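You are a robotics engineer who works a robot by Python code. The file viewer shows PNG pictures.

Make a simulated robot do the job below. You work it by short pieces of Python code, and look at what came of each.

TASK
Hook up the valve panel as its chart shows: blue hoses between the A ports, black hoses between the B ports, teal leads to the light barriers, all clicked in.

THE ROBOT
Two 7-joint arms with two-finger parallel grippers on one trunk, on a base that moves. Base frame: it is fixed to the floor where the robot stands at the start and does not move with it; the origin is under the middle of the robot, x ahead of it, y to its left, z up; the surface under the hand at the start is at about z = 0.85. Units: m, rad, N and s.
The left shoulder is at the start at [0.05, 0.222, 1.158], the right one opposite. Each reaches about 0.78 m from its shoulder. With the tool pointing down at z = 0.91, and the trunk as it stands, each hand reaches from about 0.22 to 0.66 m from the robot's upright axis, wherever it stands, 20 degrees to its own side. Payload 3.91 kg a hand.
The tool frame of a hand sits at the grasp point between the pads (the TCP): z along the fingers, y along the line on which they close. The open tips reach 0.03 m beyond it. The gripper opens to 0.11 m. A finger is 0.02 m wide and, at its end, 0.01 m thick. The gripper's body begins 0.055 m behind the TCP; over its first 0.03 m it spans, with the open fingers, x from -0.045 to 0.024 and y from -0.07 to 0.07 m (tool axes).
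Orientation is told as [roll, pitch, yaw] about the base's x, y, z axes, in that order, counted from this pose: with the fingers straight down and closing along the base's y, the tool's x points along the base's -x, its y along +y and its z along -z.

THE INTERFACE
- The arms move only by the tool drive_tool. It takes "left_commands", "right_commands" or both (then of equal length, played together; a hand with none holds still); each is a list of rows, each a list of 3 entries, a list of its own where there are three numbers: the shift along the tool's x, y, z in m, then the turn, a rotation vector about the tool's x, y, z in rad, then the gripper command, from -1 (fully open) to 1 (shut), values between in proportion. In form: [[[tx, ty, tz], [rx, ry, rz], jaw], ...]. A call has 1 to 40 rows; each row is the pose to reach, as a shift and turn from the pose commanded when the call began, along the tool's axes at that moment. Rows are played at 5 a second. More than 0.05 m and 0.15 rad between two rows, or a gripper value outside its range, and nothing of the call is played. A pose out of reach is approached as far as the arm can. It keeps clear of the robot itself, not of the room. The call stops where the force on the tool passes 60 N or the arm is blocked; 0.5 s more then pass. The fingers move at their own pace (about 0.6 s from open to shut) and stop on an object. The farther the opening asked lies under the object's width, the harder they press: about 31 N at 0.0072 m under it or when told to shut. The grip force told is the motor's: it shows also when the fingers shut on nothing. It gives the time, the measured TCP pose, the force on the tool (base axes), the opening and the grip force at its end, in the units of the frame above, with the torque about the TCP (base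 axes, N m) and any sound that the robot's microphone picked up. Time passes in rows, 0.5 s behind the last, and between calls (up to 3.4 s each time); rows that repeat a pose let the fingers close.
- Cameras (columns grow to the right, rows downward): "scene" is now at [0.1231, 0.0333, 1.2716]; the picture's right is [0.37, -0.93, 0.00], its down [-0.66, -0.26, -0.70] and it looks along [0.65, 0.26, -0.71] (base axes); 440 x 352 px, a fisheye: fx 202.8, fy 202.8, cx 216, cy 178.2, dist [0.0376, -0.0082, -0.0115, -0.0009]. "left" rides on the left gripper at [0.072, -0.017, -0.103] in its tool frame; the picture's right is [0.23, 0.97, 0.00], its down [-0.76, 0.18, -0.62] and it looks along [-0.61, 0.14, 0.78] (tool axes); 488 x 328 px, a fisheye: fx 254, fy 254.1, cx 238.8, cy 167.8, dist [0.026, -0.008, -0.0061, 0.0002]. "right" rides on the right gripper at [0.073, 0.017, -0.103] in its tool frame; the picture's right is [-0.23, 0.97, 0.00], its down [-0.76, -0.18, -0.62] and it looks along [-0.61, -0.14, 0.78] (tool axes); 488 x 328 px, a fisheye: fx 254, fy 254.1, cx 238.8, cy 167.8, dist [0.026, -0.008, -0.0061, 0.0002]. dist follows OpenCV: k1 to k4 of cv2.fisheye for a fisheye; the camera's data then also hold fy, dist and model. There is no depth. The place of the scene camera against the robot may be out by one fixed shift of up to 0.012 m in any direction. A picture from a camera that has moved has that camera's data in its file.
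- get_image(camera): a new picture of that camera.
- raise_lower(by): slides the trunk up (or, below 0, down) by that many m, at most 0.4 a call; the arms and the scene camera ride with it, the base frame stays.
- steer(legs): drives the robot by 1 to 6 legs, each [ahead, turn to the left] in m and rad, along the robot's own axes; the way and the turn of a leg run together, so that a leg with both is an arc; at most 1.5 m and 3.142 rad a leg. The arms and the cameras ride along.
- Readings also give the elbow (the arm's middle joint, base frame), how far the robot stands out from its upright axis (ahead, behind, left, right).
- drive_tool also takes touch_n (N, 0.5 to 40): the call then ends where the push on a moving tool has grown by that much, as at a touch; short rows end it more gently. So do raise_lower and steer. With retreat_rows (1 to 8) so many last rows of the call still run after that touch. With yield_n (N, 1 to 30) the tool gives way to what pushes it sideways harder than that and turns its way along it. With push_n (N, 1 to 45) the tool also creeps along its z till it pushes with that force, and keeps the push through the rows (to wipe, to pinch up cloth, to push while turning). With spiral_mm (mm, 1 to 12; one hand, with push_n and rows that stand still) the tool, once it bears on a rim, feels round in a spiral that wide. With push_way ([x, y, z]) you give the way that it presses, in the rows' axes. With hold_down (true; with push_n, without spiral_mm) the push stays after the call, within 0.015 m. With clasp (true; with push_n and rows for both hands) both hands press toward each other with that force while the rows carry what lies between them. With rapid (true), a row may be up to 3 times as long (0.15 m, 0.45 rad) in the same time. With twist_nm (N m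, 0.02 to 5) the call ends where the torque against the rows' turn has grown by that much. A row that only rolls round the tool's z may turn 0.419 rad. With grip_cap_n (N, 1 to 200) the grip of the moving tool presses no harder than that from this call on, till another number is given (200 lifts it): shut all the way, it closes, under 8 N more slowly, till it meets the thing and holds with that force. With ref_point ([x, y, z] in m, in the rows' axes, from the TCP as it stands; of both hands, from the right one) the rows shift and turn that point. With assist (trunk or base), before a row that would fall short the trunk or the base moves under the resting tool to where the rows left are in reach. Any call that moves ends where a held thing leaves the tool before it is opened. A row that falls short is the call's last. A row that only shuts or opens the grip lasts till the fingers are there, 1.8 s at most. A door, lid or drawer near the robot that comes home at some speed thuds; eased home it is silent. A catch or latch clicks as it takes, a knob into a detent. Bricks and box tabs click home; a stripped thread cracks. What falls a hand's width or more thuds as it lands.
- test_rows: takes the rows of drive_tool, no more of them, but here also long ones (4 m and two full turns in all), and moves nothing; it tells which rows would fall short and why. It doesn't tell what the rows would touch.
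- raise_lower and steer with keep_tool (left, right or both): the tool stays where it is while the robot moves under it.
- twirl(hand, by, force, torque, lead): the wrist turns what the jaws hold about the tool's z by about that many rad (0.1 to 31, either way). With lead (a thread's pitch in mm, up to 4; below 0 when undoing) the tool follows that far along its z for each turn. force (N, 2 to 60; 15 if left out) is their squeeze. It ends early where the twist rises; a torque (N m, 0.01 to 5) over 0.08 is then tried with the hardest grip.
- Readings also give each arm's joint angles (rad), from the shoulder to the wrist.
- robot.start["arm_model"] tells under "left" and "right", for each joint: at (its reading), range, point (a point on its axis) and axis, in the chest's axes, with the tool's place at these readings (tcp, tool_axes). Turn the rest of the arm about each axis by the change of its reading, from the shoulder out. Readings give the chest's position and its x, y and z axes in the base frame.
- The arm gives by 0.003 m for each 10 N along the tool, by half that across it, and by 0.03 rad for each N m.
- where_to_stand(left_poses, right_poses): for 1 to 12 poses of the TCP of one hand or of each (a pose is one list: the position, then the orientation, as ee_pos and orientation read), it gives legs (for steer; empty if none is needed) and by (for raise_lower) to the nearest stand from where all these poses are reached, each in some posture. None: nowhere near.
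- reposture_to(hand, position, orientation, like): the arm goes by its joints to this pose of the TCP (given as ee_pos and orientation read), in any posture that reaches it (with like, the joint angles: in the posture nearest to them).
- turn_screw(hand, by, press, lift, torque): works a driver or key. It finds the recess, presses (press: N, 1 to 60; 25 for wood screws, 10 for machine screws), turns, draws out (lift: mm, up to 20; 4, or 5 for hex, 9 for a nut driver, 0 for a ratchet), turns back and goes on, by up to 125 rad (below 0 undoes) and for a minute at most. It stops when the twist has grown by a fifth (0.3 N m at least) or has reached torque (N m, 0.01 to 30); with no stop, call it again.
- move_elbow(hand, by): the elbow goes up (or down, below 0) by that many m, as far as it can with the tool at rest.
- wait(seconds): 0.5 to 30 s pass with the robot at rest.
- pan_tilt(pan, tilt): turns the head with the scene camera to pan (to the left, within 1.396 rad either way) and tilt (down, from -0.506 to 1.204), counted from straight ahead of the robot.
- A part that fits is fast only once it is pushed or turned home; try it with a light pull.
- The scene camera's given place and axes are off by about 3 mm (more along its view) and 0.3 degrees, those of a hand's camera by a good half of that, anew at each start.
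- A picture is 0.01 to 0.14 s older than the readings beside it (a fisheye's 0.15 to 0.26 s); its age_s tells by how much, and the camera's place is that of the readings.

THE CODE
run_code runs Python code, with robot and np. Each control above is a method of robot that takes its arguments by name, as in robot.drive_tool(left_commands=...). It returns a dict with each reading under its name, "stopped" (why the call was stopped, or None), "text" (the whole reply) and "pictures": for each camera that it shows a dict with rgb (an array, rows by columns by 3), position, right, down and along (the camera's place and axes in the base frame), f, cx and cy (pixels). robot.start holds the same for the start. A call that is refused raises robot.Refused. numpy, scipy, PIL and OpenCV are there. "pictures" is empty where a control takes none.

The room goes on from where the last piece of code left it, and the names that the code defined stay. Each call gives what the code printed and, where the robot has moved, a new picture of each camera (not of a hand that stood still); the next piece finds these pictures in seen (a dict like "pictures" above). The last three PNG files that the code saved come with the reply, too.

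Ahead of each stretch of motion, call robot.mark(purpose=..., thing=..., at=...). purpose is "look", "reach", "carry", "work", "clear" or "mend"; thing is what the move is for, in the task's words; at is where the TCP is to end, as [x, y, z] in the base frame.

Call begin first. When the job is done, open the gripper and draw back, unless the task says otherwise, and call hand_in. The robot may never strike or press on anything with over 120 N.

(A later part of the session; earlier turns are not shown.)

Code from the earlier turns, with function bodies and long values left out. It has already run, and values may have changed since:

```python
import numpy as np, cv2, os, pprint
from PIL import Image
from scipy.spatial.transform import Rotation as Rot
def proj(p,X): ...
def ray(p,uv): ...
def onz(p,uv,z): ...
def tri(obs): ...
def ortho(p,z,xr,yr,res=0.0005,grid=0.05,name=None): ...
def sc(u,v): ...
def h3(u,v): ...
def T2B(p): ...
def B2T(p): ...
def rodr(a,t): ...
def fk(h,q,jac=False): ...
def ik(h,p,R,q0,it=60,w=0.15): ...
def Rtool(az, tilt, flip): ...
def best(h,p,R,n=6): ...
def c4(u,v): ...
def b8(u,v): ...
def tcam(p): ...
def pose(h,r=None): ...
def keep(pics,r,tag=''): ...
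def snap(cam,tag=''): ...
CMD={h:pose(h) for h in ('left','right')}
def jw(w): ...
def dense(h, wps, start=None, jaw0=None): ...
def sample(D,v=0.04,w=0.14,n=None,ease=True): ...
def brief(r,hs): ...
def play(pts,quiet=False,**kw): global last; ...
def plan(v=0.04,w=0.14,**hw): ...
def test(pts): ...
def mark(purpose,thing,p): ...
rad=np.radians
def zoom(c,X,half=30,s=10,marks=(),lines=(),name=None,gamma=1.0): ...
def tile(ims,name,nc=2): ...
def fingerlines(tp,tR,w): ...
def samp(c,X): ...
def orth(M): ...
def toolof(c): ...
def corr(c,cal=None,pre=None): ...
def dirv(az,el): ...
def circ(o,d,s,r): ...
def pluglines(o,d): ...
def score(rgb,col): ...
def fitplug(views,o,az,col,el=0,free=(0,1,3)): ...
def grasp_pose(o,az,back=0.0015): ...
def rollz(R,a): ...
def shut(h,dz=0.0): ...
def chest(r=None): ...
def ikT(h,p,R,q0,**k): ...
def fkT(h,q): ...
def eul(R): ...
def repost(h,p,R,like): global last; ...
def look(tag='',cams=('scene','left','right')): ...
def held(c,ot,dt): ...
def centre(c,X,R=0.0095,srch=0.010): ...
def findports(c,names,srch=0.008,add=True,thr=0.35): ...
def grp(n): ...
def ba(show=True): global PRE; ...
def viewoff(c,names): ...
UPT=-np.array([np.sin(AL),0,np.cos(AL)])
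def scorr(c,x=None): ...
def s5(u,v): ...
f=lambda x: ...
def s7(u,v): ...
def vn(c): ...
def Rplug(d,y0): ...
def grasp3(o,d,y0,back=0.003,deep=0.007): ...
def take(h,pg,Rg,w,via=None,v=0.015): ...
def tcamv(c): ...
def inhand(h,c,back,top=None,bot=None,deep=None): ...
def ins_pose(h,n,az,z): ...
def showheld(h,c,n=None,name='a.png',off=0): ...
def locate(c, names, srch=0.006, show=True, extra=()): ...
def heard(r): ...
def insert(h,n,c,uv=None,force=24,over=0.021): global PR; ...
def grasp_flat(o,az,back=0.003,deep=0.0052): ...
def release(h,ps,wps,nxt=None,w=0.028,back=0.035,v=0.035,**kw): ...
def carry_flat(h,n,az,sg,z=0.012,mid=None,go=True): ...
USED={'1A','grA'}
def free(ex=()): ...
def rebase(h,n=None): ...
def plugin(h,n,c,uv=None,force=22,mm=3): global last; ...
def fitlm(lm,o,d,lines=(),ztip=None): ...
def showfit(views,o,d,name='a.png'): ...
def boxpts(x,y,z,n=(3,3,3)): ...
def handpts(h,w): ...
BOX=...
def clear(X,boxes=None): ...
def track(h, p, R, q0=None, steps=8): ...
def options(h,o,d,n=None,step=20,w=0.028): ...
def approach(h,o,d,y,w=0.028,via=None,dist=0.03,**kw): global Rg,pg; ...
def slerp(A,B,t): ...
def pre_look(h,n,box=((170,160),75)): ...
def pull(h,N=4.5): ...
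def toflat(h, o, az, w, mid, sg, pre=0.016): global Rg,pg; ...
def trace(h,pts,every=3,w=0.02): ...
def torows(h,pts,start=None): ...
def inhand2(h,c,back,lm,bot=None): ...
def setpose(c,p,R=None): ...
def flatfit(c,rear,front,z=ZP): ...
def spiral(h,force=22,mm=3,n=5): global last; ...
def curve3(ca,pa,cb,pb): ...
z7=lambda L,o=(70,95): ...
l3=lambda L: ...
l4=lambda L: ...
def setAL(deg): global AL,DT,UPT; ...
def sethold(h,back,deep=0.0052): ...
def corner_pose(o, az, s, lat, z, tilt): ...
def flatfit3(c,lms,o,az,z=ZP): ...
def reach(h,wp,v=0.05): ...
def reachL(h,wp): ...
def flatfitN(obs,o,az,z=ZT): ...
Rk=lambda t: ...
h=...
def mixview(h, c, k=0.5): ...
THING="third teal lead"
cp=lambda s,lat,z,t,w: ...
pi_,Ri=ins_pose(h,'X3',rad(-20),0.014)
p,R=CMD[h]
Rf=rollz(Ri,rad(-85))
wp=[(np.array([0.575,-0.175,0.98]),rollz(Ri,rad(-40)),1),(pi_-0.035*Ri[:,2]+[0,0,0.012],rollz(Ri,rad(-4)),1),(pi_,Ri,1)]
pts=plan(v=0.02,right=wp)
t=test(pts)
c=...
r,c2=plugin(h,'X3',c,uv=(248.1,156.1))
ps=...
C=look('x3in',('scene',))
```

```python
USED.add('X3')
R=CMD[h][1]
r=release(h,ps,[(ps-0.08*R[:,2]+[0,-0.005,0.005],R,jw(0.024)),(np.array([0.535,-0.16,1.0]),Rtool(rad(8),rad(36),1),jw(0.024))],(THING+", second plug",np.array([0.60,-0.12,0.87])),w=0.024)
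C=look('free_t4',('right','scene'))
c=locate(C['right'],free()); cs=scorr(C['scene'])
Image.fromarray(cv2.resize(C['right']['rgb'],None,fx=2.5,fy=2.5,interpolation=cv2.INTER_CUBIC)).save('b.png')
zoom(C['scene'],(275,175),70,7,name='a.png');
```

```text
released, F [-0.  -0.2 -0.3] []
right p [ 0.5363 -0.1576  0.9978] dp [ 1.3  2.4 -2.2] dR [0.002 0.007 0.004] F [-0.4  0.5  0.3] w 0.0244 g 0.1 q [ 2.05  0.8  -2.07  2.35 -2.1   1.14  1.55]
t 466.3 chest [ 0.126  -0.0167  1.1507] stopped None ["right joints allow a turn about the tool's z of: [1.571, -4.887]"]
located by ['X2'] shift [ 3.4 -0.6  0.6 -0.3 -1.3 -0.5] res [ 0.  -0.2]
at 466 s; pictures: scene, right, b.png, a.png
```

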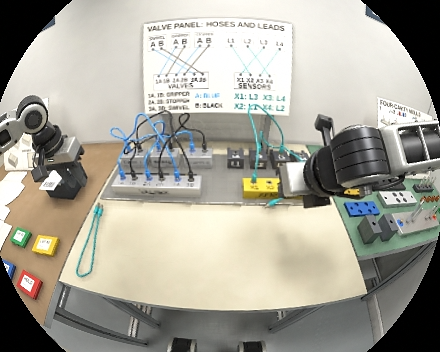

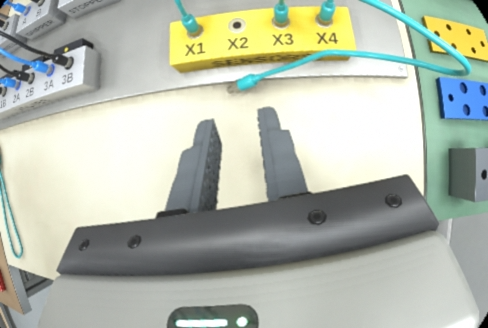

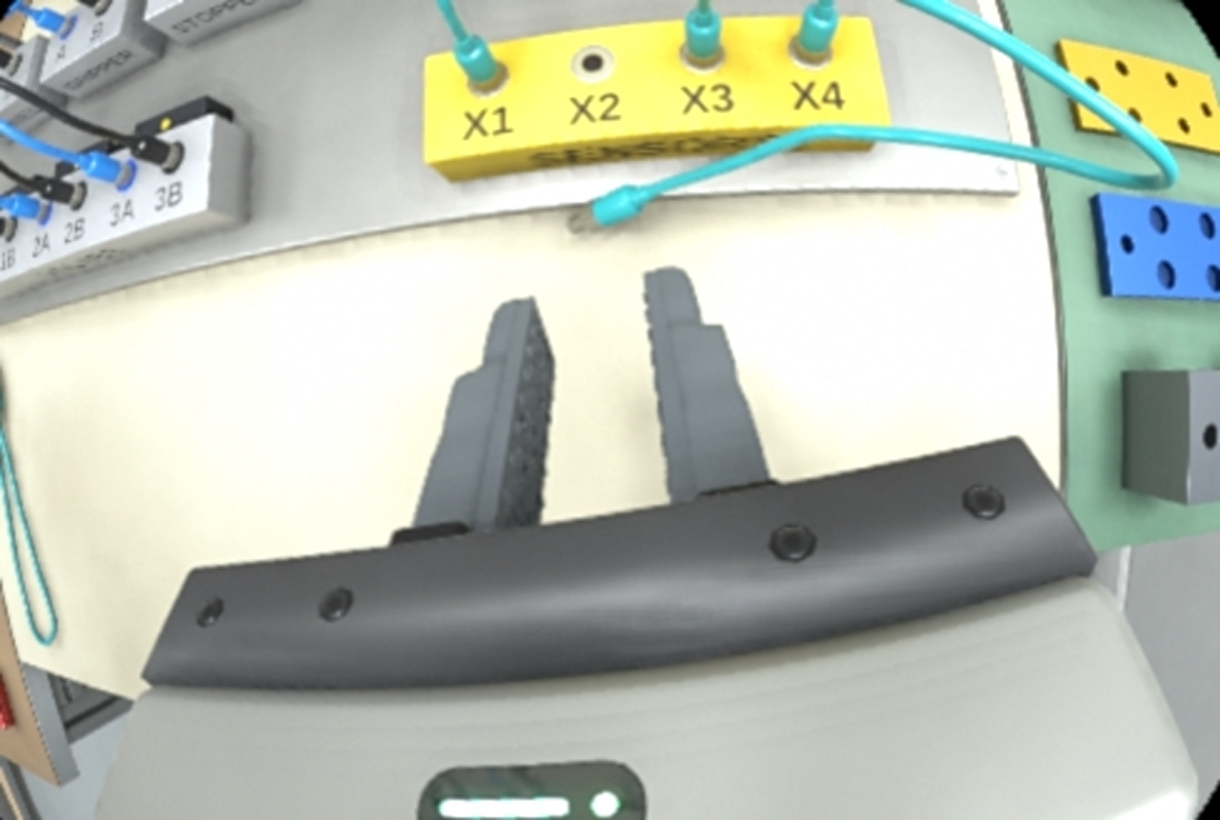

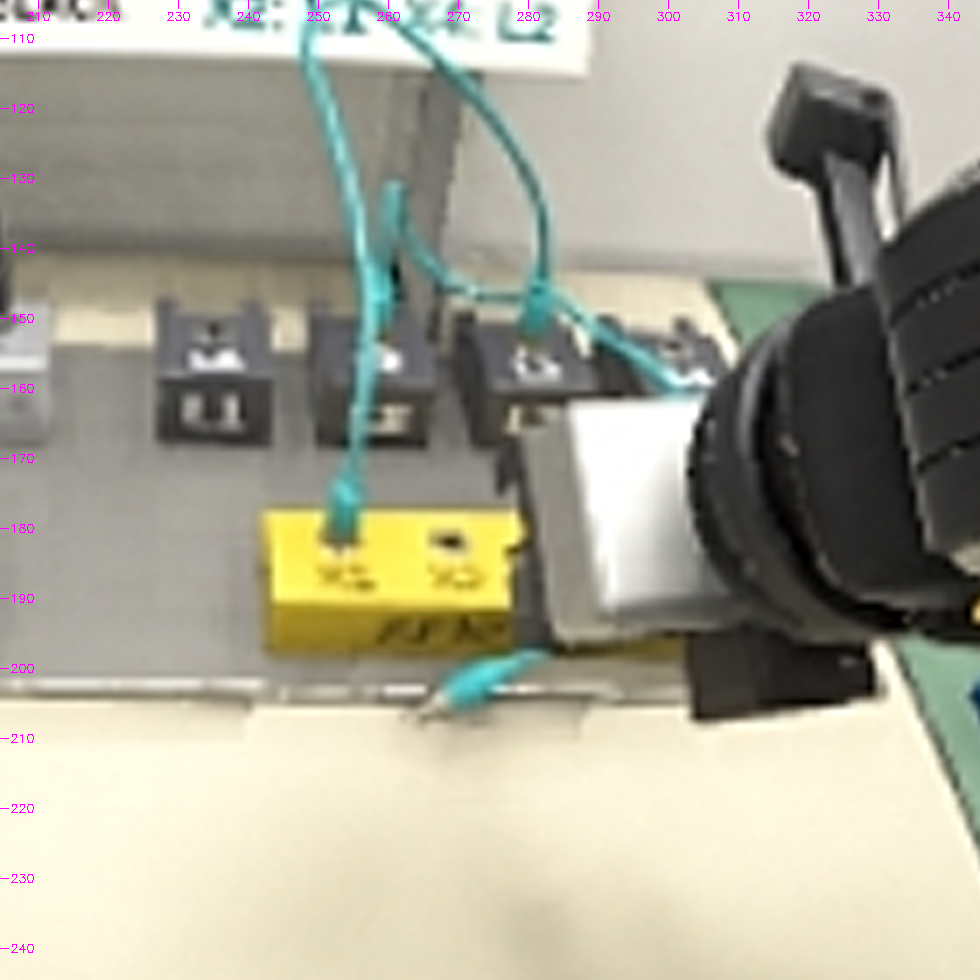

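```python
C=look('free_t4b',('right','scene'))
c=locate(C['right'],free()); cs=scorr(C['scene'])
tile([zoom(c,(245,83),22,14),zoom(cs,(271,202),14,22)],'a.png')
Image.fromarray(cv2.resize(C['right']['rgb'],None,fx=2,fy=2,interpolation=cv2.INTER_CUBIC)).save('b.png')
```

```text
located by ['X2'] shift [ 3.4 -0.6  0.6 -0.3 -1.3 -0.5] res [ 0.  -0.2]
at 466 s; pictures: a.png, b.png
```

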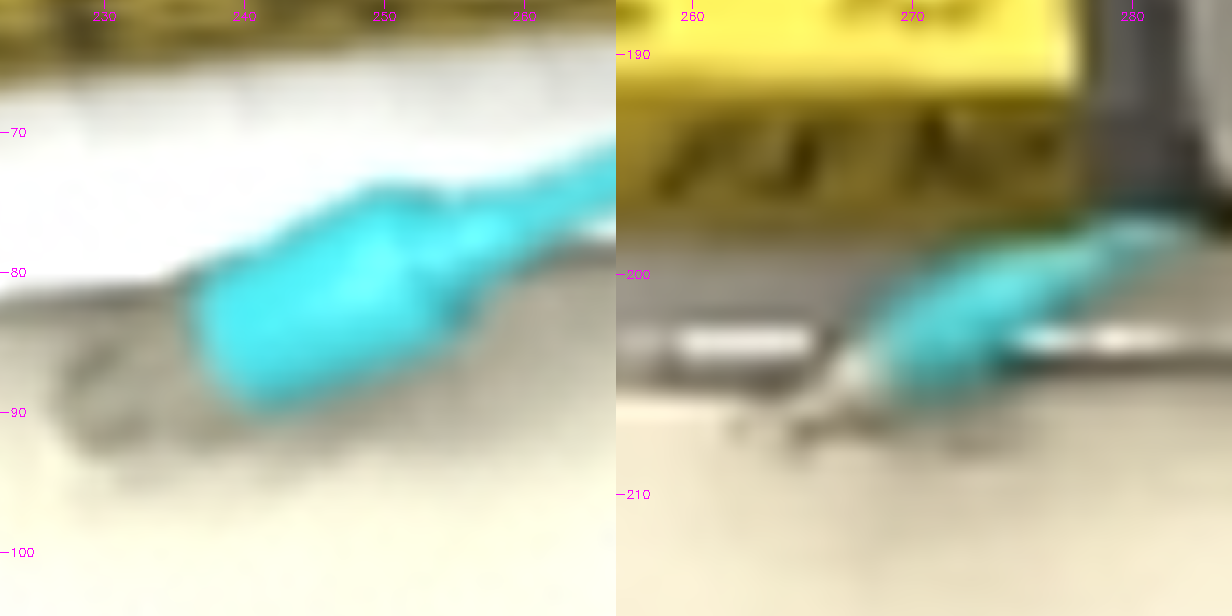

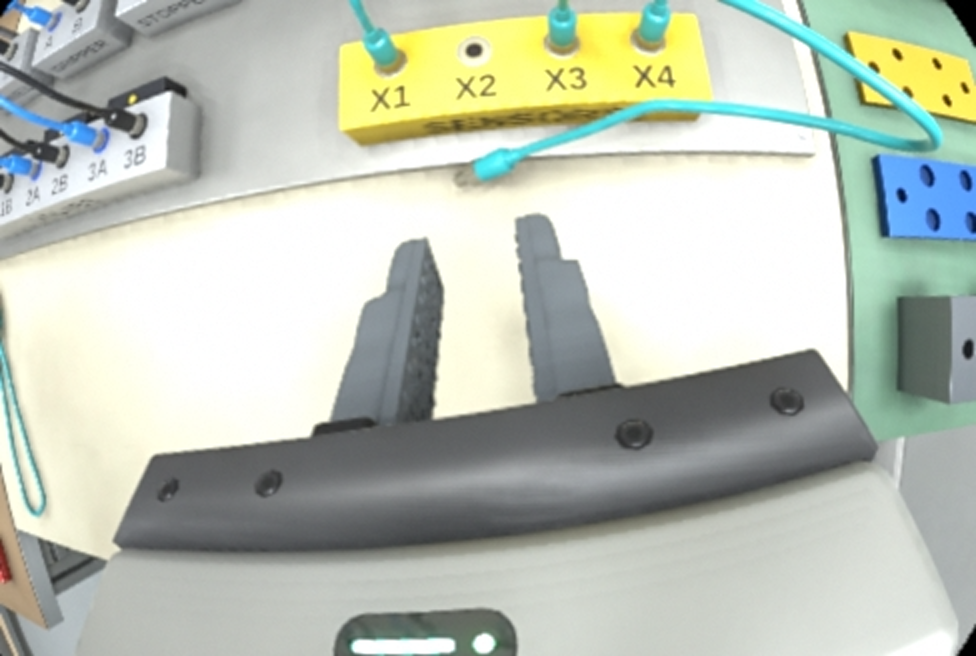

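```python
lm=[(c,-0.0095,(252.5,79),0.8),(c,0.0095,(240,84.7),0.6),(c,0.027,(229.5,89.5),0.8),(cs,-0.0095,(274.8,200.4),0.8),(cs,0.0095,(268.8,203.6),0.7),(cs,0.027,(263.5,207.2),0.9)]
o,d=fitlm(lm,np.array([0.61,-0.155,0.868]),np.array([-0.1,0.8,-0.5]),lines=[(c,(263,74.5),2)],ztip=0.8548)
tile([zoom(c,o,22,14,lines=pluglines(o,d)),zoom(cs,o,14,22,lines=pluglines(o,d))],'a.png')
setAL(45); op=options(h,o,d,step=10,w=0.022)
```

```text
o [ 0.6131 -0.1534  0.8712] d [-0.083  0.759 -0.646] tip [ 0.6109 -0.1329  0.8538] res [ 0.1  0.1 -0.1  0.1 -0.2  0.2  0.3 -0.6  0.3 -0.2  0.  -0.7  0.  -0.7] sd [0.0007 0.0005 0.0015 0.038  0.0394]
20 z [ 0.6   0.42 -0.68] y [-0.34 -0.63 -0.7 ] clear -0.001 turn 0.96 ik 0.000 margin 0.32 [ 1.3  1.  -1.8  2.1 -2.5  0.6  2.1]
30 z [ 0.55  0.35 -0.76] y [-0.5  -0.59 -0.63] clear 0.002 turn 1.03 ik 0.000 margin 0.46 [ 1.4  0.9 -1.8  2.1 -2.4  0.8  2.2]
40 z [ 0.48  0.28 -0.83] y [-0.64 -0.54 -0.55] clear 0.003 turn 1.13 ik 0.000 margin 0.51 [ 1.5  0.9 -1.8  2.  -2.2  0.9  2.3]
50 z [ 0.39  0.21 -0.89] y [-0.76 -0.46 -0.45] clear 0.001 turn 1.24 ik 0.000 margin 0.58 [ 1.5  0.8 -1.8  1.9 -2.   1.   2.3]
60 z [ 0.29  0.16 -0.94] y [-0.86 -0.38 -0.33] clear -0.000 turn 1.36 ik 0.000 margin 0.66 [ 1.6  0.7 -1.8  1.8 -1.9  1.1  2.3]
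70 z [ 0.18  0.12 -0.98] y [-0.94 -0.28 -0.21] clear -0.001 turn 1.50 ik 0.000 margin 0.64 [ 1.6  0.7 -1.8  1.7 -1.7  1.1  2.4]
80 z [ 0.06  0.09 -0.99] y [-0.98 -0.17 -0.08] clear -0.001 turn 1.63 ik 0.000 margin 0.62 [ 1.6  0.6 -1.8  1.6 -1.6  1.2  2.4]
at 466 s; pictures: a.png
```

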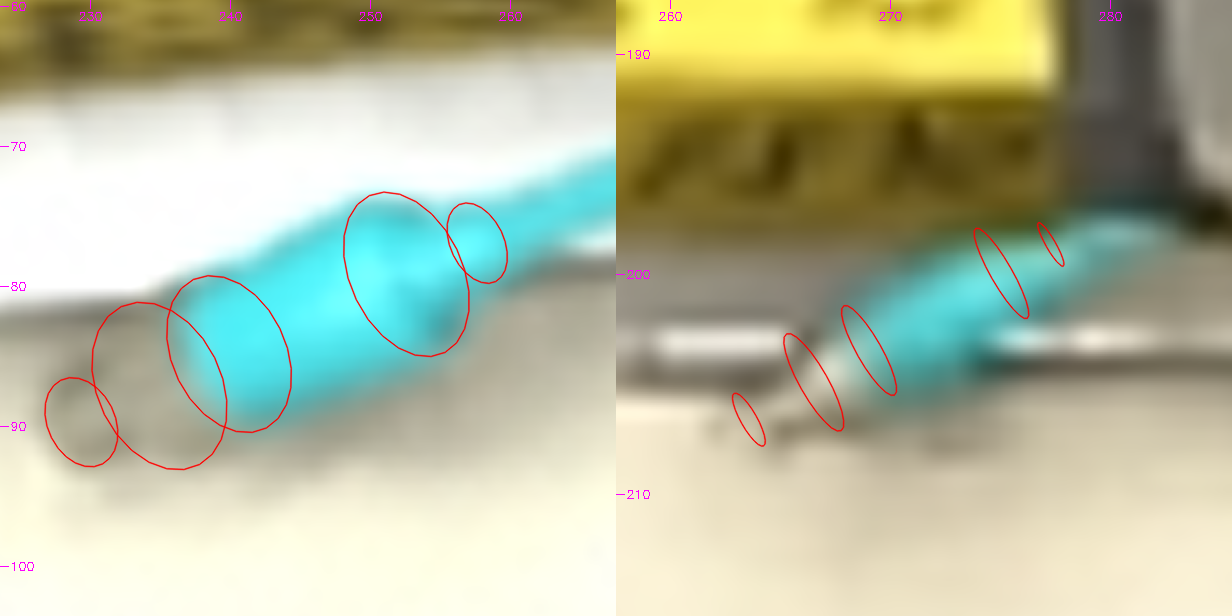

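```python
print(BOX)
def clears(X):
    out=[]
    for b in BOX:
        lo=np.array([t[0] for t in b]); hi=np.array([t[1] for t in b]); q=np.maximum(lo-X,X-hi)
        out.append((np.linalg.norm(np.maximum(q,0),axis=1)+np.minimum(q.max(1),0)).min())
    return np.round(out,4)
for a_ in (30,40,50,60): p,R=op[a_]; print(a_,clears(handpts(h,0.02)@R.T+p))
y=op[50][1][:,1]
c1=approach(h,o,d,y,w=0.02)
```

```text
[((0.34, 0.95), (-1, 1), (0, 0.852)), ((0.61, 0.85), (-0.345, 0.345), (0, 0.856)), ((0.63, 0.685), (0.043, 0.297), (0, 0.8955)), ((0.685, 0.704), (0.05, 0.285), (0, 0.887)), ((0.764, 0.85), (0.015, 0.322), (0, 0.9022)), ((0.635, 0.688), (-0.267, -0.075), (0, 0.8912)), ((0.768, 0.84), (-0.305, -0.035), (0, 0.8996)), ((0.9, 0.95), (-0.26, 0.28), (0, 1.35)), ((0.62, 0.8), (0.45, 0.58), (0, 0.935))]
30 [0.0021 0.0021 0.1739 0.1931 0.2076 0.0058 0.1388 0.2708 0.5723]
40 [0.0047 0.0058 0.174  0.1922 0.2051 0.0034 0.1364 0.2684 0.5678]
50 [0.0075 0.0089 0.1747 0.1918 0.2032 0.0016 0.1346 0.2556 0.5656]
60 [0.0099 0.0098 0.1711 0.1916 0.1944 0.0004 0.132  0.2423 0.5624]
11 rows: every row is in reach
right p [ 0.5839 -0.1587  0.9271] dp [ 0.4  0.4 -0.6] dR [0.004 0.007 0.004] F [-0.1  0.2  0.3] w 0.0203 g 0.0 q [ 1.72  0.82 -1.95  2.03 -1.94  0.94  2.36]
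t 468.9 chest [ 0.1266 -0.0166  1.1512] stopped None ["right joints allow a turn about the tool's z of: [0.698, -5.585]"]
located by ['X2', 'L1'] shift [ 1.6 -0.3  0.1 -0.6  0.6 -0.9] res [-0.1  0.   0.1 -0.1]
at 469 s; pictures: scene, right, a.png
```

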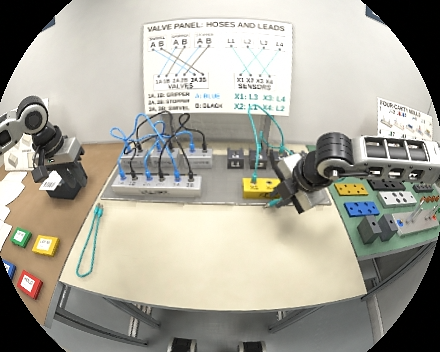

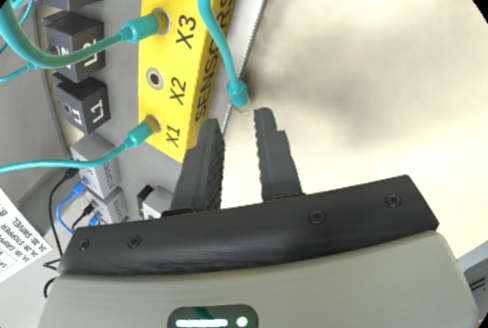

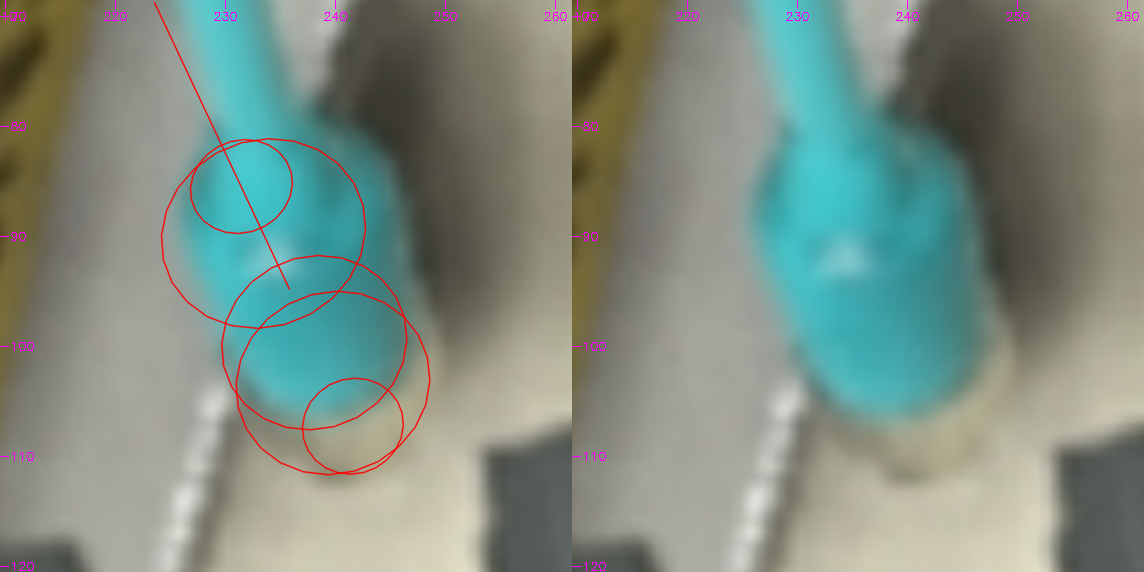

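```python
lm2=[(a_,s_,u_,g_*2) for a_,s_,u_,g_ in lm]+[(c1,-0.0095,(235.5,87.3),0.6),(c1,0.0095,(238.8,98.8),0.6),(c1,0.027,(241.3,108.2),0.9)]
o,d=fitlm(lm2,o,d,lines=[(c1,(230.5,72),2)],ztip=0.8548)
y0=np.cross(d,[1,0,0]); y0/=np.linalg.norm(y0); best=None
for a_ in range(30,62,4):
    y=Rot.from_rotvec(d*rad(a_)).apply(y0); p,R=grasp3(o,d,y,deep=0.006); cl=clears(handpts(h,0.02)@R.T+p); print(a_,cl[[0,1,5]],R[:,2].round(2),round(clear(handpts(h,0.02)@R.T+p),4))
    if best is None or cl.min()>best[0]: best=(cl.min(),y,a_)
print(best)
```

```text
o [ 0.613  -0.154   0.8698] d [-0.081  0.806 -0.586] tip [ 0.6108 -0.1322  0.854 ] res [ 0.8  0.4  0.2  0.3 -0.5  0.1  0.3  0.   0.2  0.  -0.1 -0.4 -0.3 -0.  -0.1  0.3  0.  -0.2  0.2 -0.5] sd [0.0004 0.0007 0.001  0.0217 0.0186]
30 [0.0007 0.0021 0.0061] [ 0.55  0.4  -0.73] 0.0007
34 [0.0018 0.0035 0.0051] [ 0.53  0.38 -0.76] 0.0018
38 [0.0029 0.0049 0.0042] [ 0.5   0.35 -0.79] 0.0029
42 [0.004  0.0063 0.0033] [ 0.47  0.33 -0.82] 0.0033
46 [0.0048 0.0066 0.0026] [ 0.43  0.3  -0.85] 0.0026
50 [0.0055 0.0069 0.0019] [ 0.4   0.28 -0.87] 0.0019
54 [0.0063 0.0073 0.0013] [ 0.36  0.26 -0.9 ] 0.0013
58 [0.0072 0.0077 0.0009] [ 0.32  0.24 -0.92] 0.0009
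(np.float64(0.0033), array([-0.6669, -0.4808, -0.5692]), 42)
at 469 s; pictures: none, as the robot has not moved
```

```python
y=best[1]; pg,Rg=grasp3(o,d,y,deep=0.0060)
r=take(h,pg,Rg,0.02,via=pg-0.014*Rg[:,2]+0.003*(Rg@UPT))
sethold(h,0.003,0.006)
C=look('held',(h,'scene')); showheld(h,C[h])
```

```text
right p [ 0.5972 -0.1581  0.8924] dp [-0.7  2.1 -0.3] dR [0.001 0.007 0.002] F [-0.1 -0.3  0.1] w 0.0123 g 30.8 q [ 1.59  0.87 -1.96  1.99 -2.14  0.74  2.33]
t 471.2 chest [ 0.1266 -0.0165  1.1512] stopped None ["right joints allow a turn about the tool's z of: [0.873, -5.76]"]
at 471 s; pictures: scene, right, a.png
```

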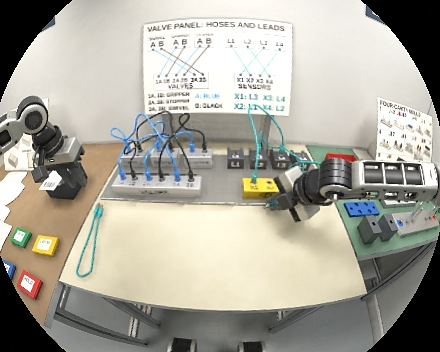

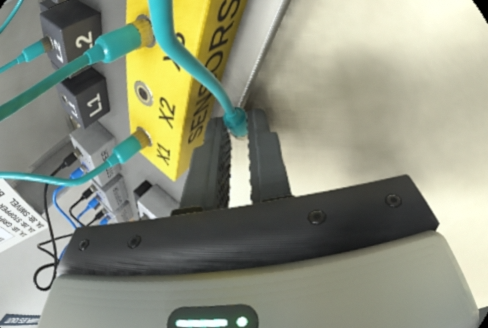

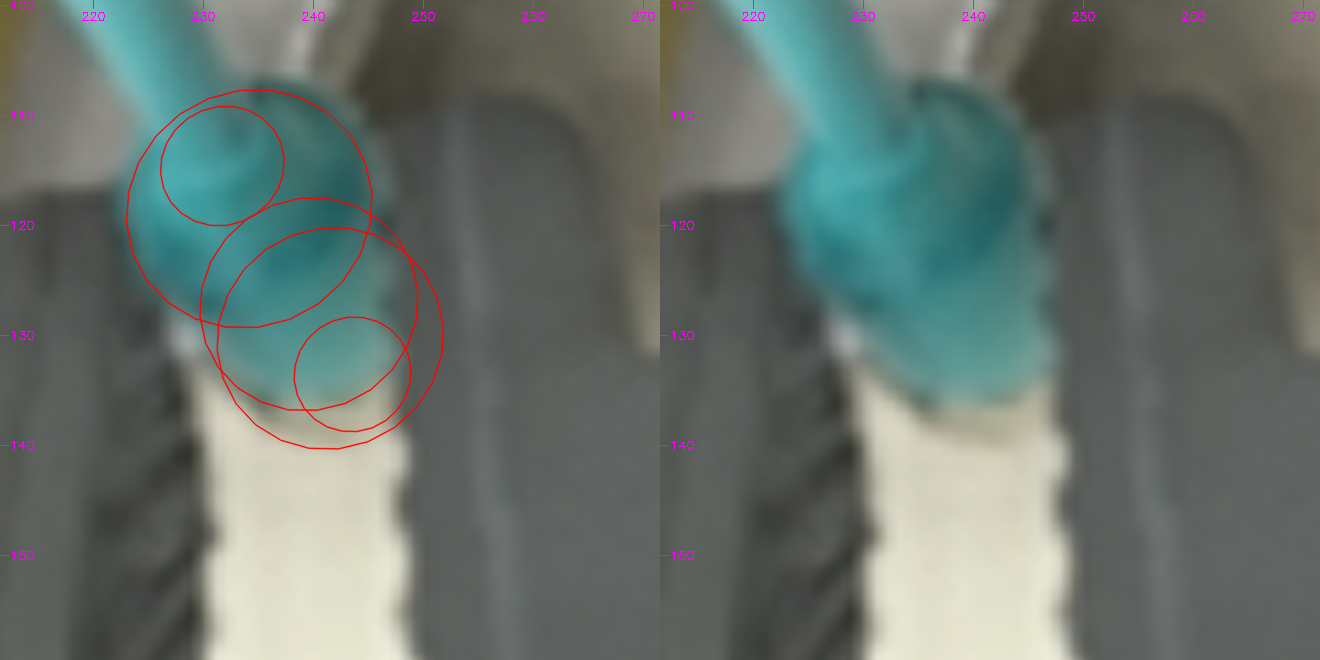

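```python
inhand(h,C[h],0.003,106.6,136.5)
pg,Rg=CMD[h]; pi_,Ri=ins_pose(h,'L4',rad(0),0.014); print(pi_)
wp=[(pg-0.045*Rg[:,2],slerp(Rg,Ri,0.08),1),(np.array([0.60,-0.2,1.06]),slerp(Rg,Ri,0.65),1),(np.array([0.70,-0.272,1.055]),Ri,1),(np.array([0.765,-0.283,0.995]),Ri,1),(pi_,Ri,1)]
pts=plan(v=0.022,right=wp); t=test(pts); trace(h,pts[h],4)
if 'every row' in t['text']:
    mark("carry",THING+" to L4",pi_); r=play(pts); c=pre_look(h,'L4')
```

```text
deep 0.0055 tilt -0.025 extent [106.6395 136.4579]
[ 0.7783 -0.2815  0.9572]
22 rows: every row is in reach
1 [ 0.59  -0.165  0.903] [ 1.62  0.9  -1.95  2.04 -2.15  0.77  2.31] 0.000 elbow [ 0.37 -0.46  1.15]
5 [ 0.58  -0.184  0.983] [ 1.83  0.97 -1.91  2.17 -2.    0.99  2.05] 0.000 elbow [ 0.35 -0.48  1.19]
9 [ 0.598 -0.199  1.06 ] [ 2.02  0.93 -1.87  2.15 -1.93  1.17  1.67] 0.000 elbow [ 0.35 -0.47  1.23]
13 [ 0.663 -0.253  1.058] [ 1.98  0.96 -1.92  1.95 -2.03  1.05  1.26] 0.000 elbow [ 0.34 -0.47  1.22]
17 [ 0.738 -0.28   1.032] [ 1.86  0.86 -1.94  1.64 -2.07  0.87  1.03] 0.000 elbow [ 0.37 -0.45  1.2 ]
21 [ 0.777 -0.282  0.963] [ 1.68  0.74 -1.94  1.42 -2.14  0.72  1.03] 0.000 elbow [ 0.4  -0.43  1.17]
22 [ 0.778 -0.282  0.957] [ 1.67  0.73 -1.94  1.4  -2.15  0.71  1.04] 0.000 elbow [ 0.4  -0.43  1.17]
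right p [ 0.7781 -0.2809  0.9525] dp [-0.2  0.6 -4.7] dR [ 0.005 -0.001  0.003] F [ 0.3  0.2 -0.3] w 0.0123 g 31.2 q [ 1.76  0.7  -2.09  1.4  -2.12  0.64  1.11]
t 476.1 chest [ 0.1269 -0.0164  1.1492] stopped None ["right joints allow a turn about the tool's z of: [2.793, -4.363]"]
located by ['L1'] shift [ 0.4  0.   0.1  0.1 -0.1 -0.5] res [-0. -0.]
at 476 s; pictures: scene, right, a.png
```

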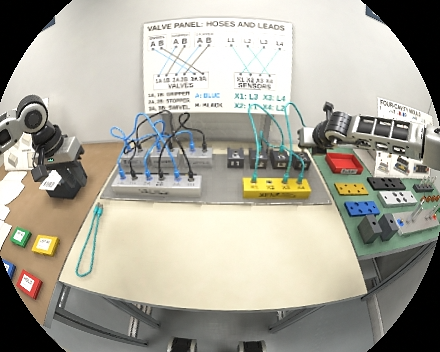

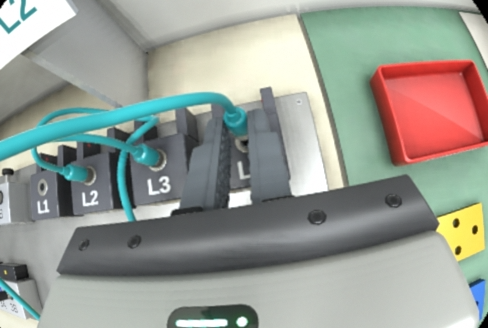

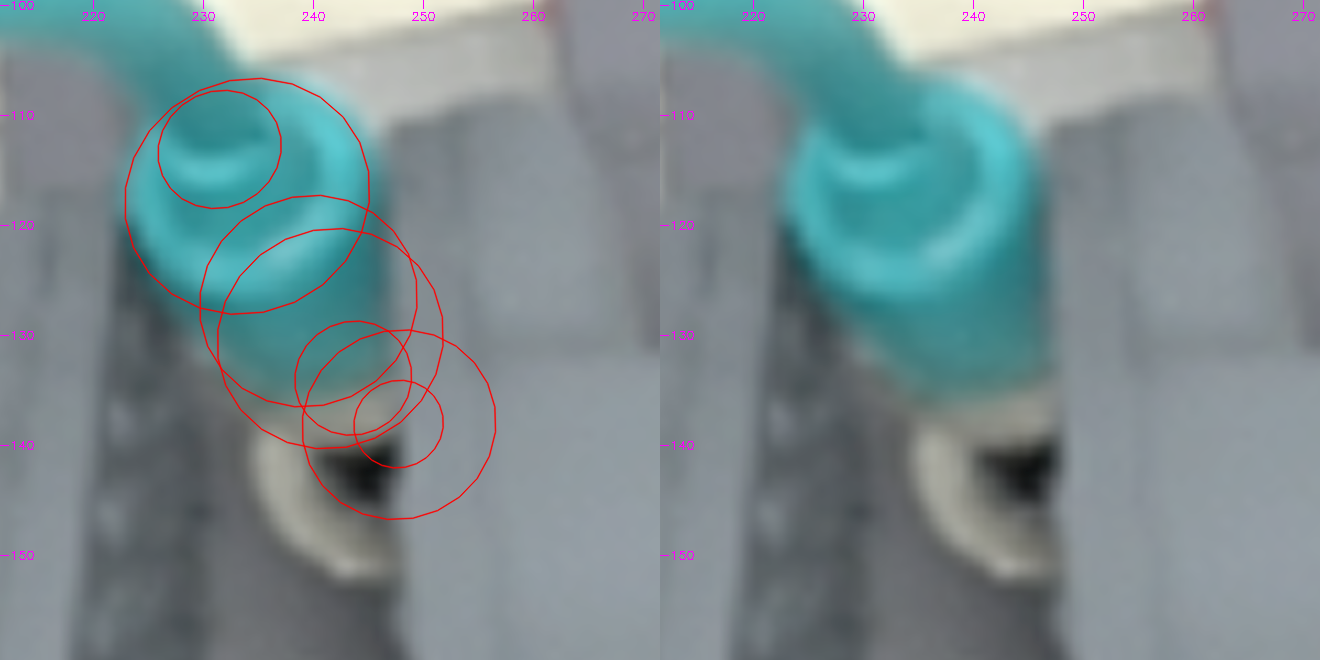

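```python
c=locate(mixview(h,c,0.7),['L1'],extra=[('L4',np.array([245.7,141.0]))])
r,c2=plugin(h,'L4',c,uv=(245.7,141.0)); print(heard(r))
if 'snap' in r['text'] or 'click' in r['text']:
    Fz,ps=pull(h)
C=look('l4in',('scene','left')); zoom(C['scene'],(275,150),70,7,name='a.png'); zoom(C['left'],(235,50),50,9,name='b.png');
```

```text
located by ['L4', 'L1'] shift [ 1.2 -2.  -0.  -1.4 -0.3  5.2] res [ 0.  -0.3  0.1  0.3]
correction [ -1.9   0.4 -13.2] turn [-0.003  0.003  0.   ]
right p [ 0.7747 -0.2795  0.93  ] dp [ -3.3   2.5 -15.2] dR [-0.005 -0.01  -0.047] F [ 2.6 -3.   7.5] w 0.0123 g 30.3 q [ 1.66  0.7  -2.02  1.41 -2.26  0.69  1.21]
t 494.1 chest [ 0.1265 -0.0164  1.1492] stopped None ["right joints allow a turn about the tool's z of: [2.793, -4.538]", 'the right tool went since the first touch: [-0.0019, -0.0001, -0.0063]', 'heard: snap']
tip rel. port [ -7.4   0.3 -10.2]
['heard: snap']
pull [ 4.3 -2.8 -2.5] []
at 495 s; pictures: scene, right, a.png, b.png
```

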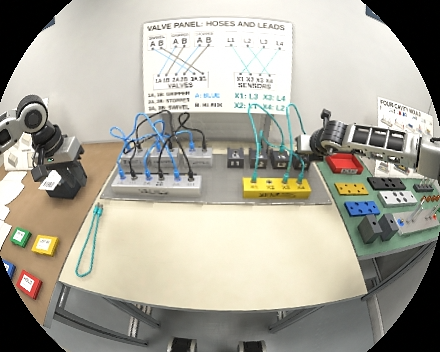

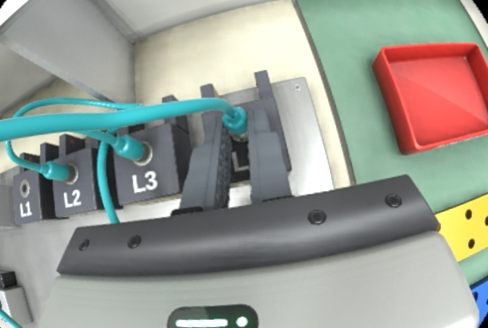

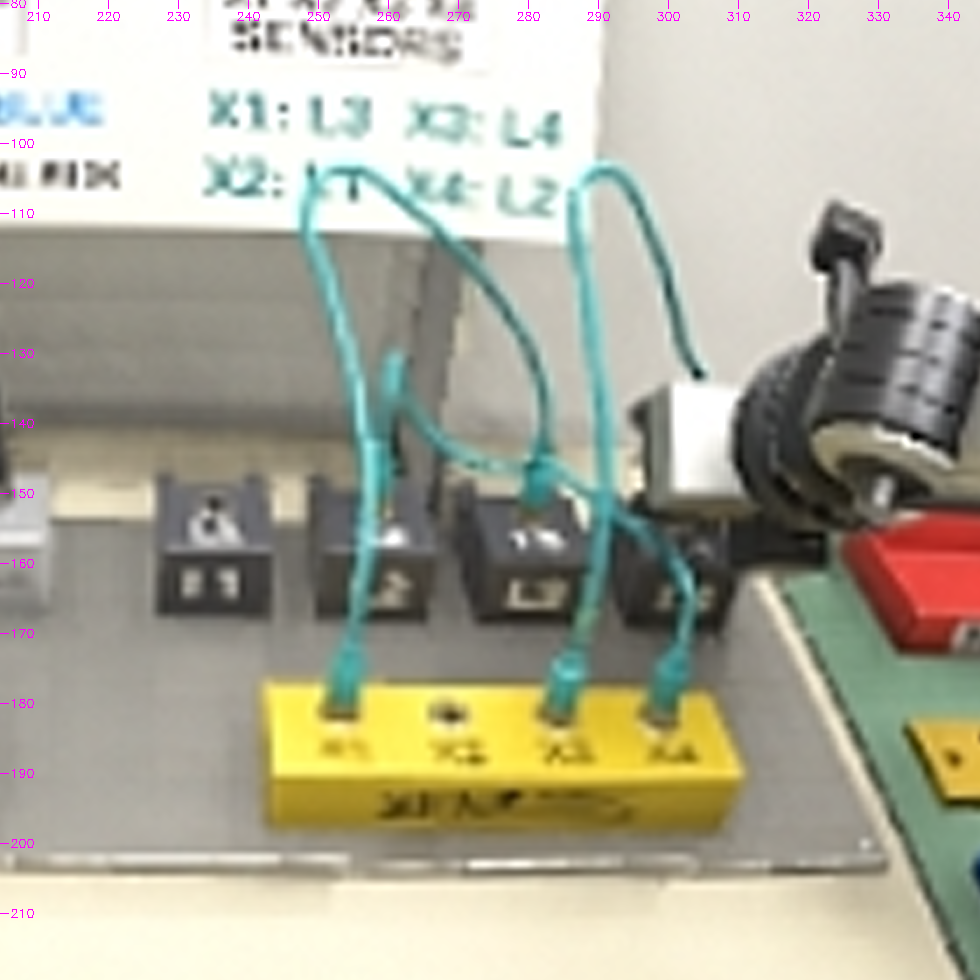

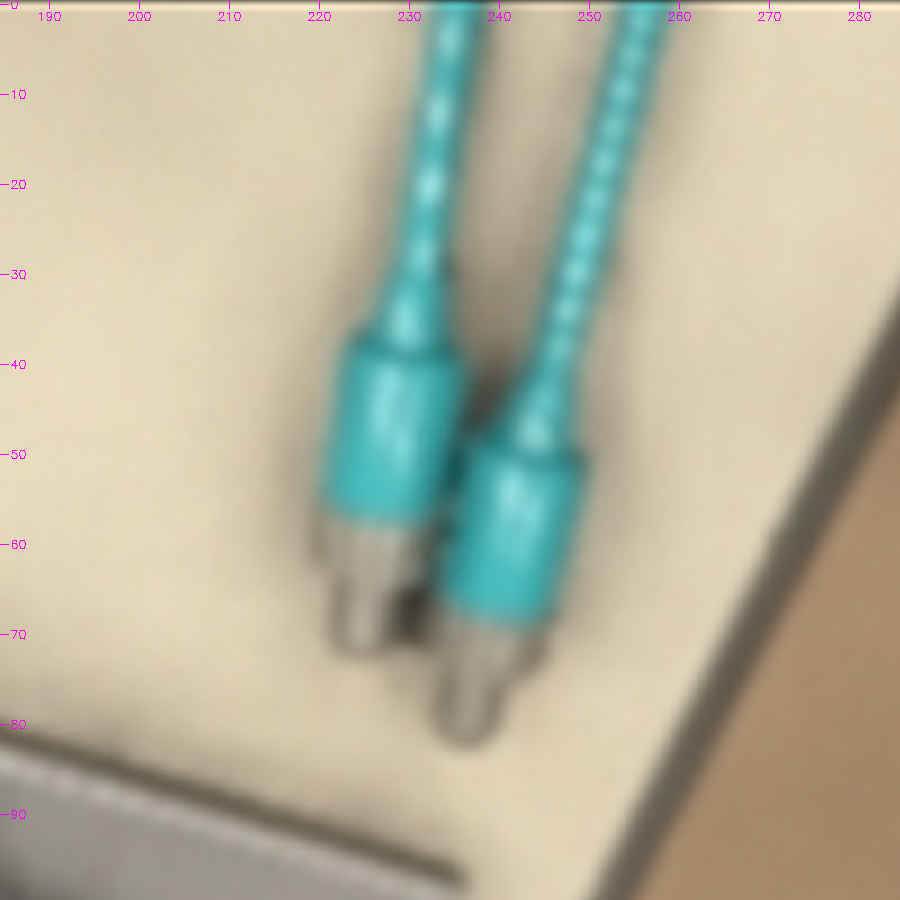

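```python
p,R=CMD[h]; p2=p+[0.0012,-0.0006,0.0028]
r=play({h:[(p2,R,1)]*4},quiet=True); F=B2T(r[h+'_mean force']); print('pull',F.round(1),heard(r),pose(h)[0])
C=look('l4chk',('right',)); showheld(h,C[h],'L4')
```

```text
pull [ 4.1 -1.1 -6.6] [] [ 0.7744 -0.28    0.9302]
at 496 s; pictures: scene, a.png
```

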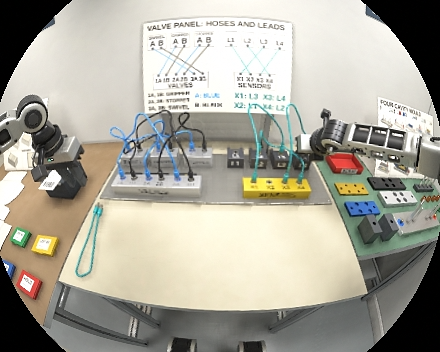

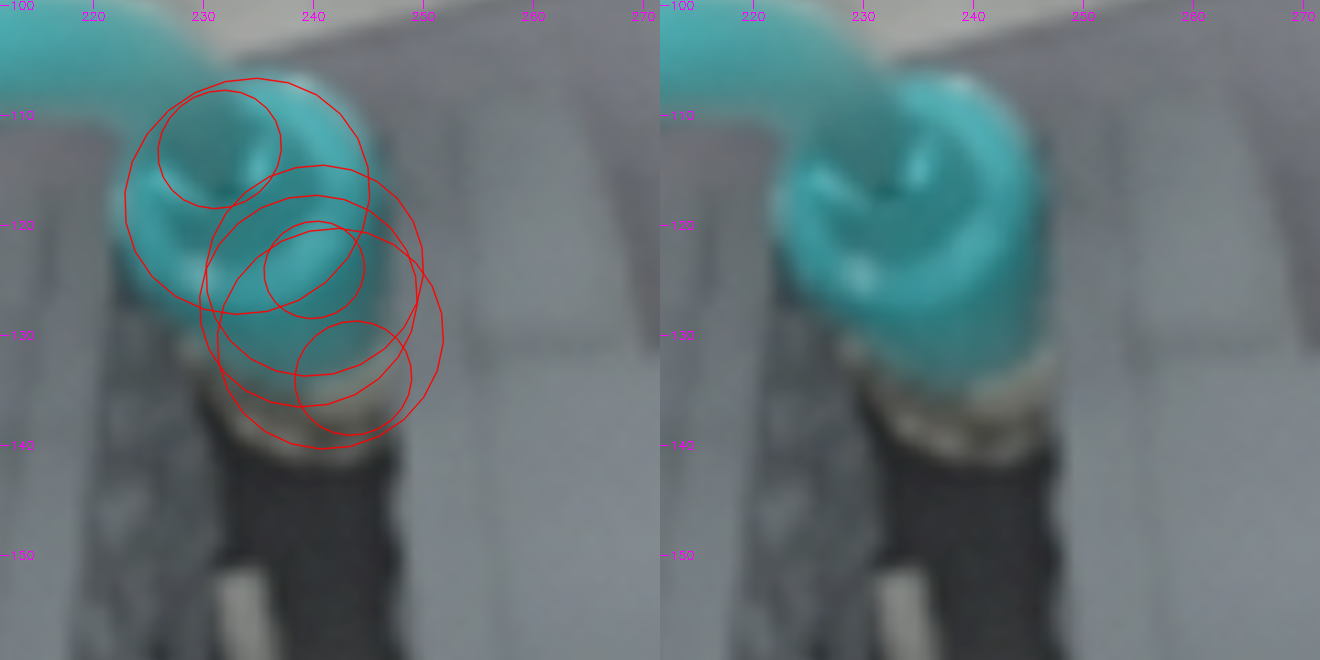

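```python
USED.add('L4'); ps_R=p2-[0,0,0.0045]
C=look('t1',('left','scene')); cl=mixview('left',C['left'],0.6); cs=scorr(C['scene'])
oa,aza=flatfitN([(cl,-0.0095,(229.5,37.5),0.7),(cl,0.0095,(227,55.5),0.7),(cl,0.027,(224.6,71),0.8)],np.array([0.562,0.321]),0.1)
ob,azb=flatfitN([(cl,-0.0095,(243.2,49),0.7),(cl,0.0095,(239.6,66.5),0.7),(cl,0.027,(236,81),0.8)],np.array([0.568,0.337]),0.1)
for uv in [(231.8,25),(233.5,12),(235,1)]: print('right leg',onz(cl,np.array(uv,float),0.856)[:2].round(4))
for uv in [(247.5,35),(250.5,23),(253.5,11),(256,1)]: print('left leg',onz(cl,np.array(uv,float),0.856)[:2].round(4))
ortho(cs,0.856,(0.36,0.62),(0.24,0.38),res=0.0003,grid=0.02,name='a.png');
```

```text
[0.5614 0.3201 0.2064] 11.8 [ 0.1 -0.  -0.2 -0.   0.1  0.1]
[0.568  0.3357 0.1699] 9.7 [ 0.1  0.2 -0.3 -0.3  0.2  0.1]
right leg [0.5406 0.316 ]
right leg [0.5282 0.3131]
right leg [0.518  0.3108]
left leg [0.5447 0.3328]
left leg [0.5326 0.3309]
left leg [0.5209 0.329 ]
left leg [0.5114 0.3274]
at 496 s; pictures: a.png
```

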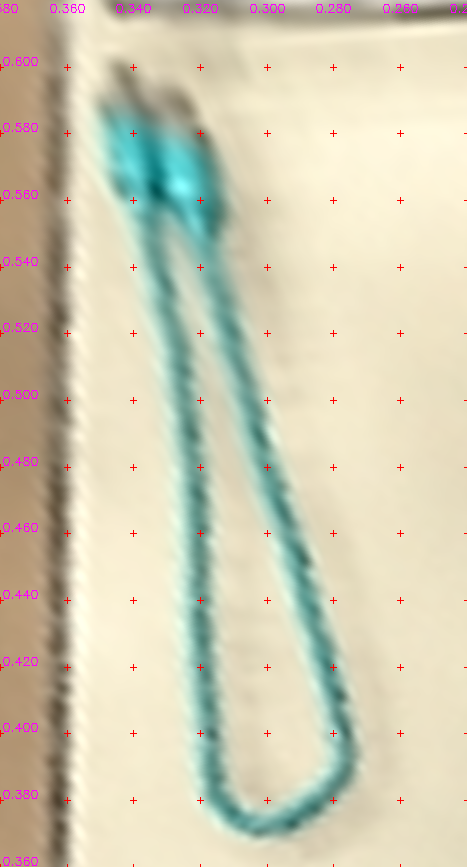

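```python
THING="third teal lead"; Rr=CMD['right'][1]; r=release('right',ps_R,None,w=0.024)
THING="fourth teal lead"; h='left'
oc=np.array([0.514,0.3099,0.856]); azc=rad(11.5)
p1,R1=corner_pose(oc,azc,0,-0.0008,0.872,8)
wr=[(np.array([0.67,-0.31,1.03]),Rr,jw(0.024)),(np.array([0.56,-0.34,1.08]),Rtool(rad(10),rad(35),1),jw(0.024))]
pts=plan(v=0.025,left=[(p1+[0.004,0.002,0.04],R1,jw(0.009)),(p1,R1,jw(0.009))],right=wr)
pts['left']=[(p,R,jw(0.009)) for p,R,j in pts['left']]; t=test(pts)
if 'every row' in t['text']:
    mark("reach",THING,p1); r=play(pts)
    C=look('t1pre',('left','scene')); c=mixview(h,C['left'])
    zoom(c,oc+[0.03,0.01,0],55,8,lines=pluglines(oa,dirv(aza,0))+pluglines(ob,dirv(azb,0))+[np.array([[0.5406,0.316,0.856],[0.518,0.3108,0.856]]),np.array([[0.5447,0.3328,0.856],[0.5114,0.3274,0.856]])],name='a.png')
```

```text
released, F [0.8 0.2 0.4] []
11 rows: every row is in reach
left p [0.5222 0.312  0.8997] dp [ 2.5  1.7 -3.4] dR [ 0.005 -0.    -0.002] F [ 0.8  0.2 -0.5] w 0.0086 g 0.1 q [ 1.7   1.3  -1.95  2.05  1.36 -1.26  1.  ]
right p [ 0.5661 -0.3403  1.0773] dp [ 6.1 -0.3 -2.7] dR [0.    0.012 0.018] F [ 0.2  0.  -0.5] w 0.0244 g 0.2 q [ 2.11  1.4  -1.86  2.11 -1.66  1.21  0.54]
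t 500.2 chest [ 0.1262 -0.018   1.153 ] stopped None ["left joints allow a turn about the tool's z of: [4.014, -1.92]", "right joints allow a turn about the tool's z of: [2.443, -3.491]"]
at 500 s; pictures: scene, right, left, a.png
```

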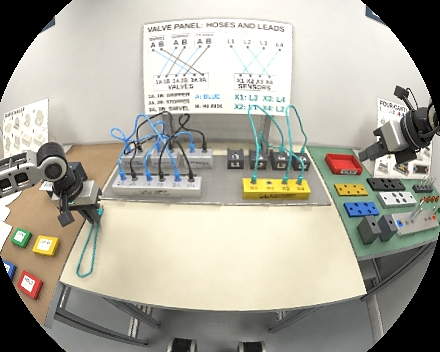

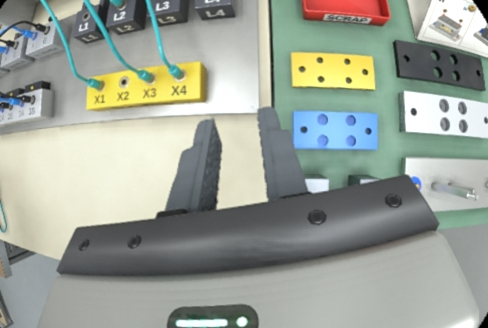

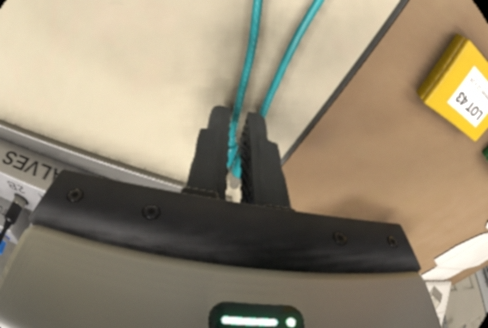

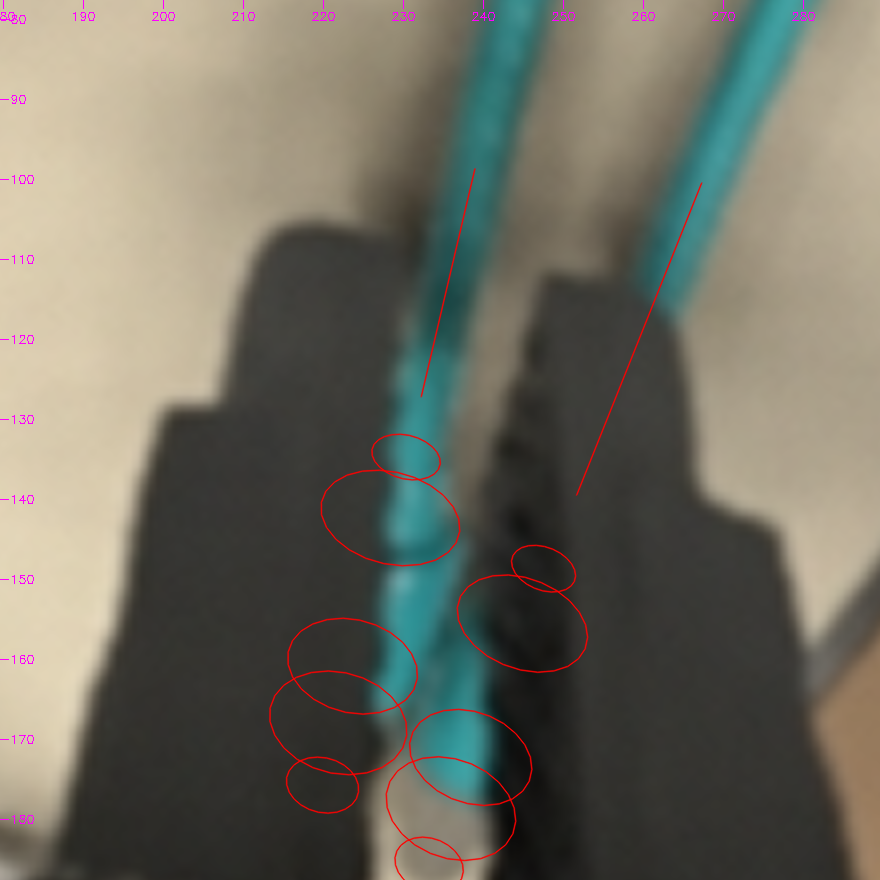

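```python
CMD[h]=(c['tp'],CMD[h][1])
cp=lambda s,lat,z,t,w:(*corner_pose(oc,azc,s,lat,z,t),jw(w))
rows=[cp(0,-0.0003,z,8,0.009) for z in (0.863,0.856,0.8525)]+[cp(s,l,0.8522,8,0.009) for s,l in ((0.001,-0.005),(0.004,-0.013),(0.007,-0.021),(0.009,-0.028))]+[cp(0.009,-0.0265,0.861,10,0.016),cp(0.02,-0.025,0.870,16,0.022)]
r=play({h:rows})
C=look('t1sw',('left','scene')); c=mixview(h,C['left'])
zoom(c,oa+[0.0,-0.01,0],55,8,lines=pluglines(oa,dirv(aza,0))+pluglines(ob,dirv(azb,0)),name='a.png');
```

```text
left p [0.5404 0.2906 0.8998] dp [ 0.5  1.  -1.8] dR [-0.002  0.001 -0.001] F [-0.2 -0.3  0.1] w 0.0216 g 0.2 q [ 1.66  1.26 -1.92  2.1   1.2  -1.2   1.14]
t 502.6 chest [ 0.1264 -0.018   1.153 ] stopped None ["left joints allow a turn about the tool's z of: [4.189, -1.745]"]
at 503 s; pictures: scene, left, a.png
```

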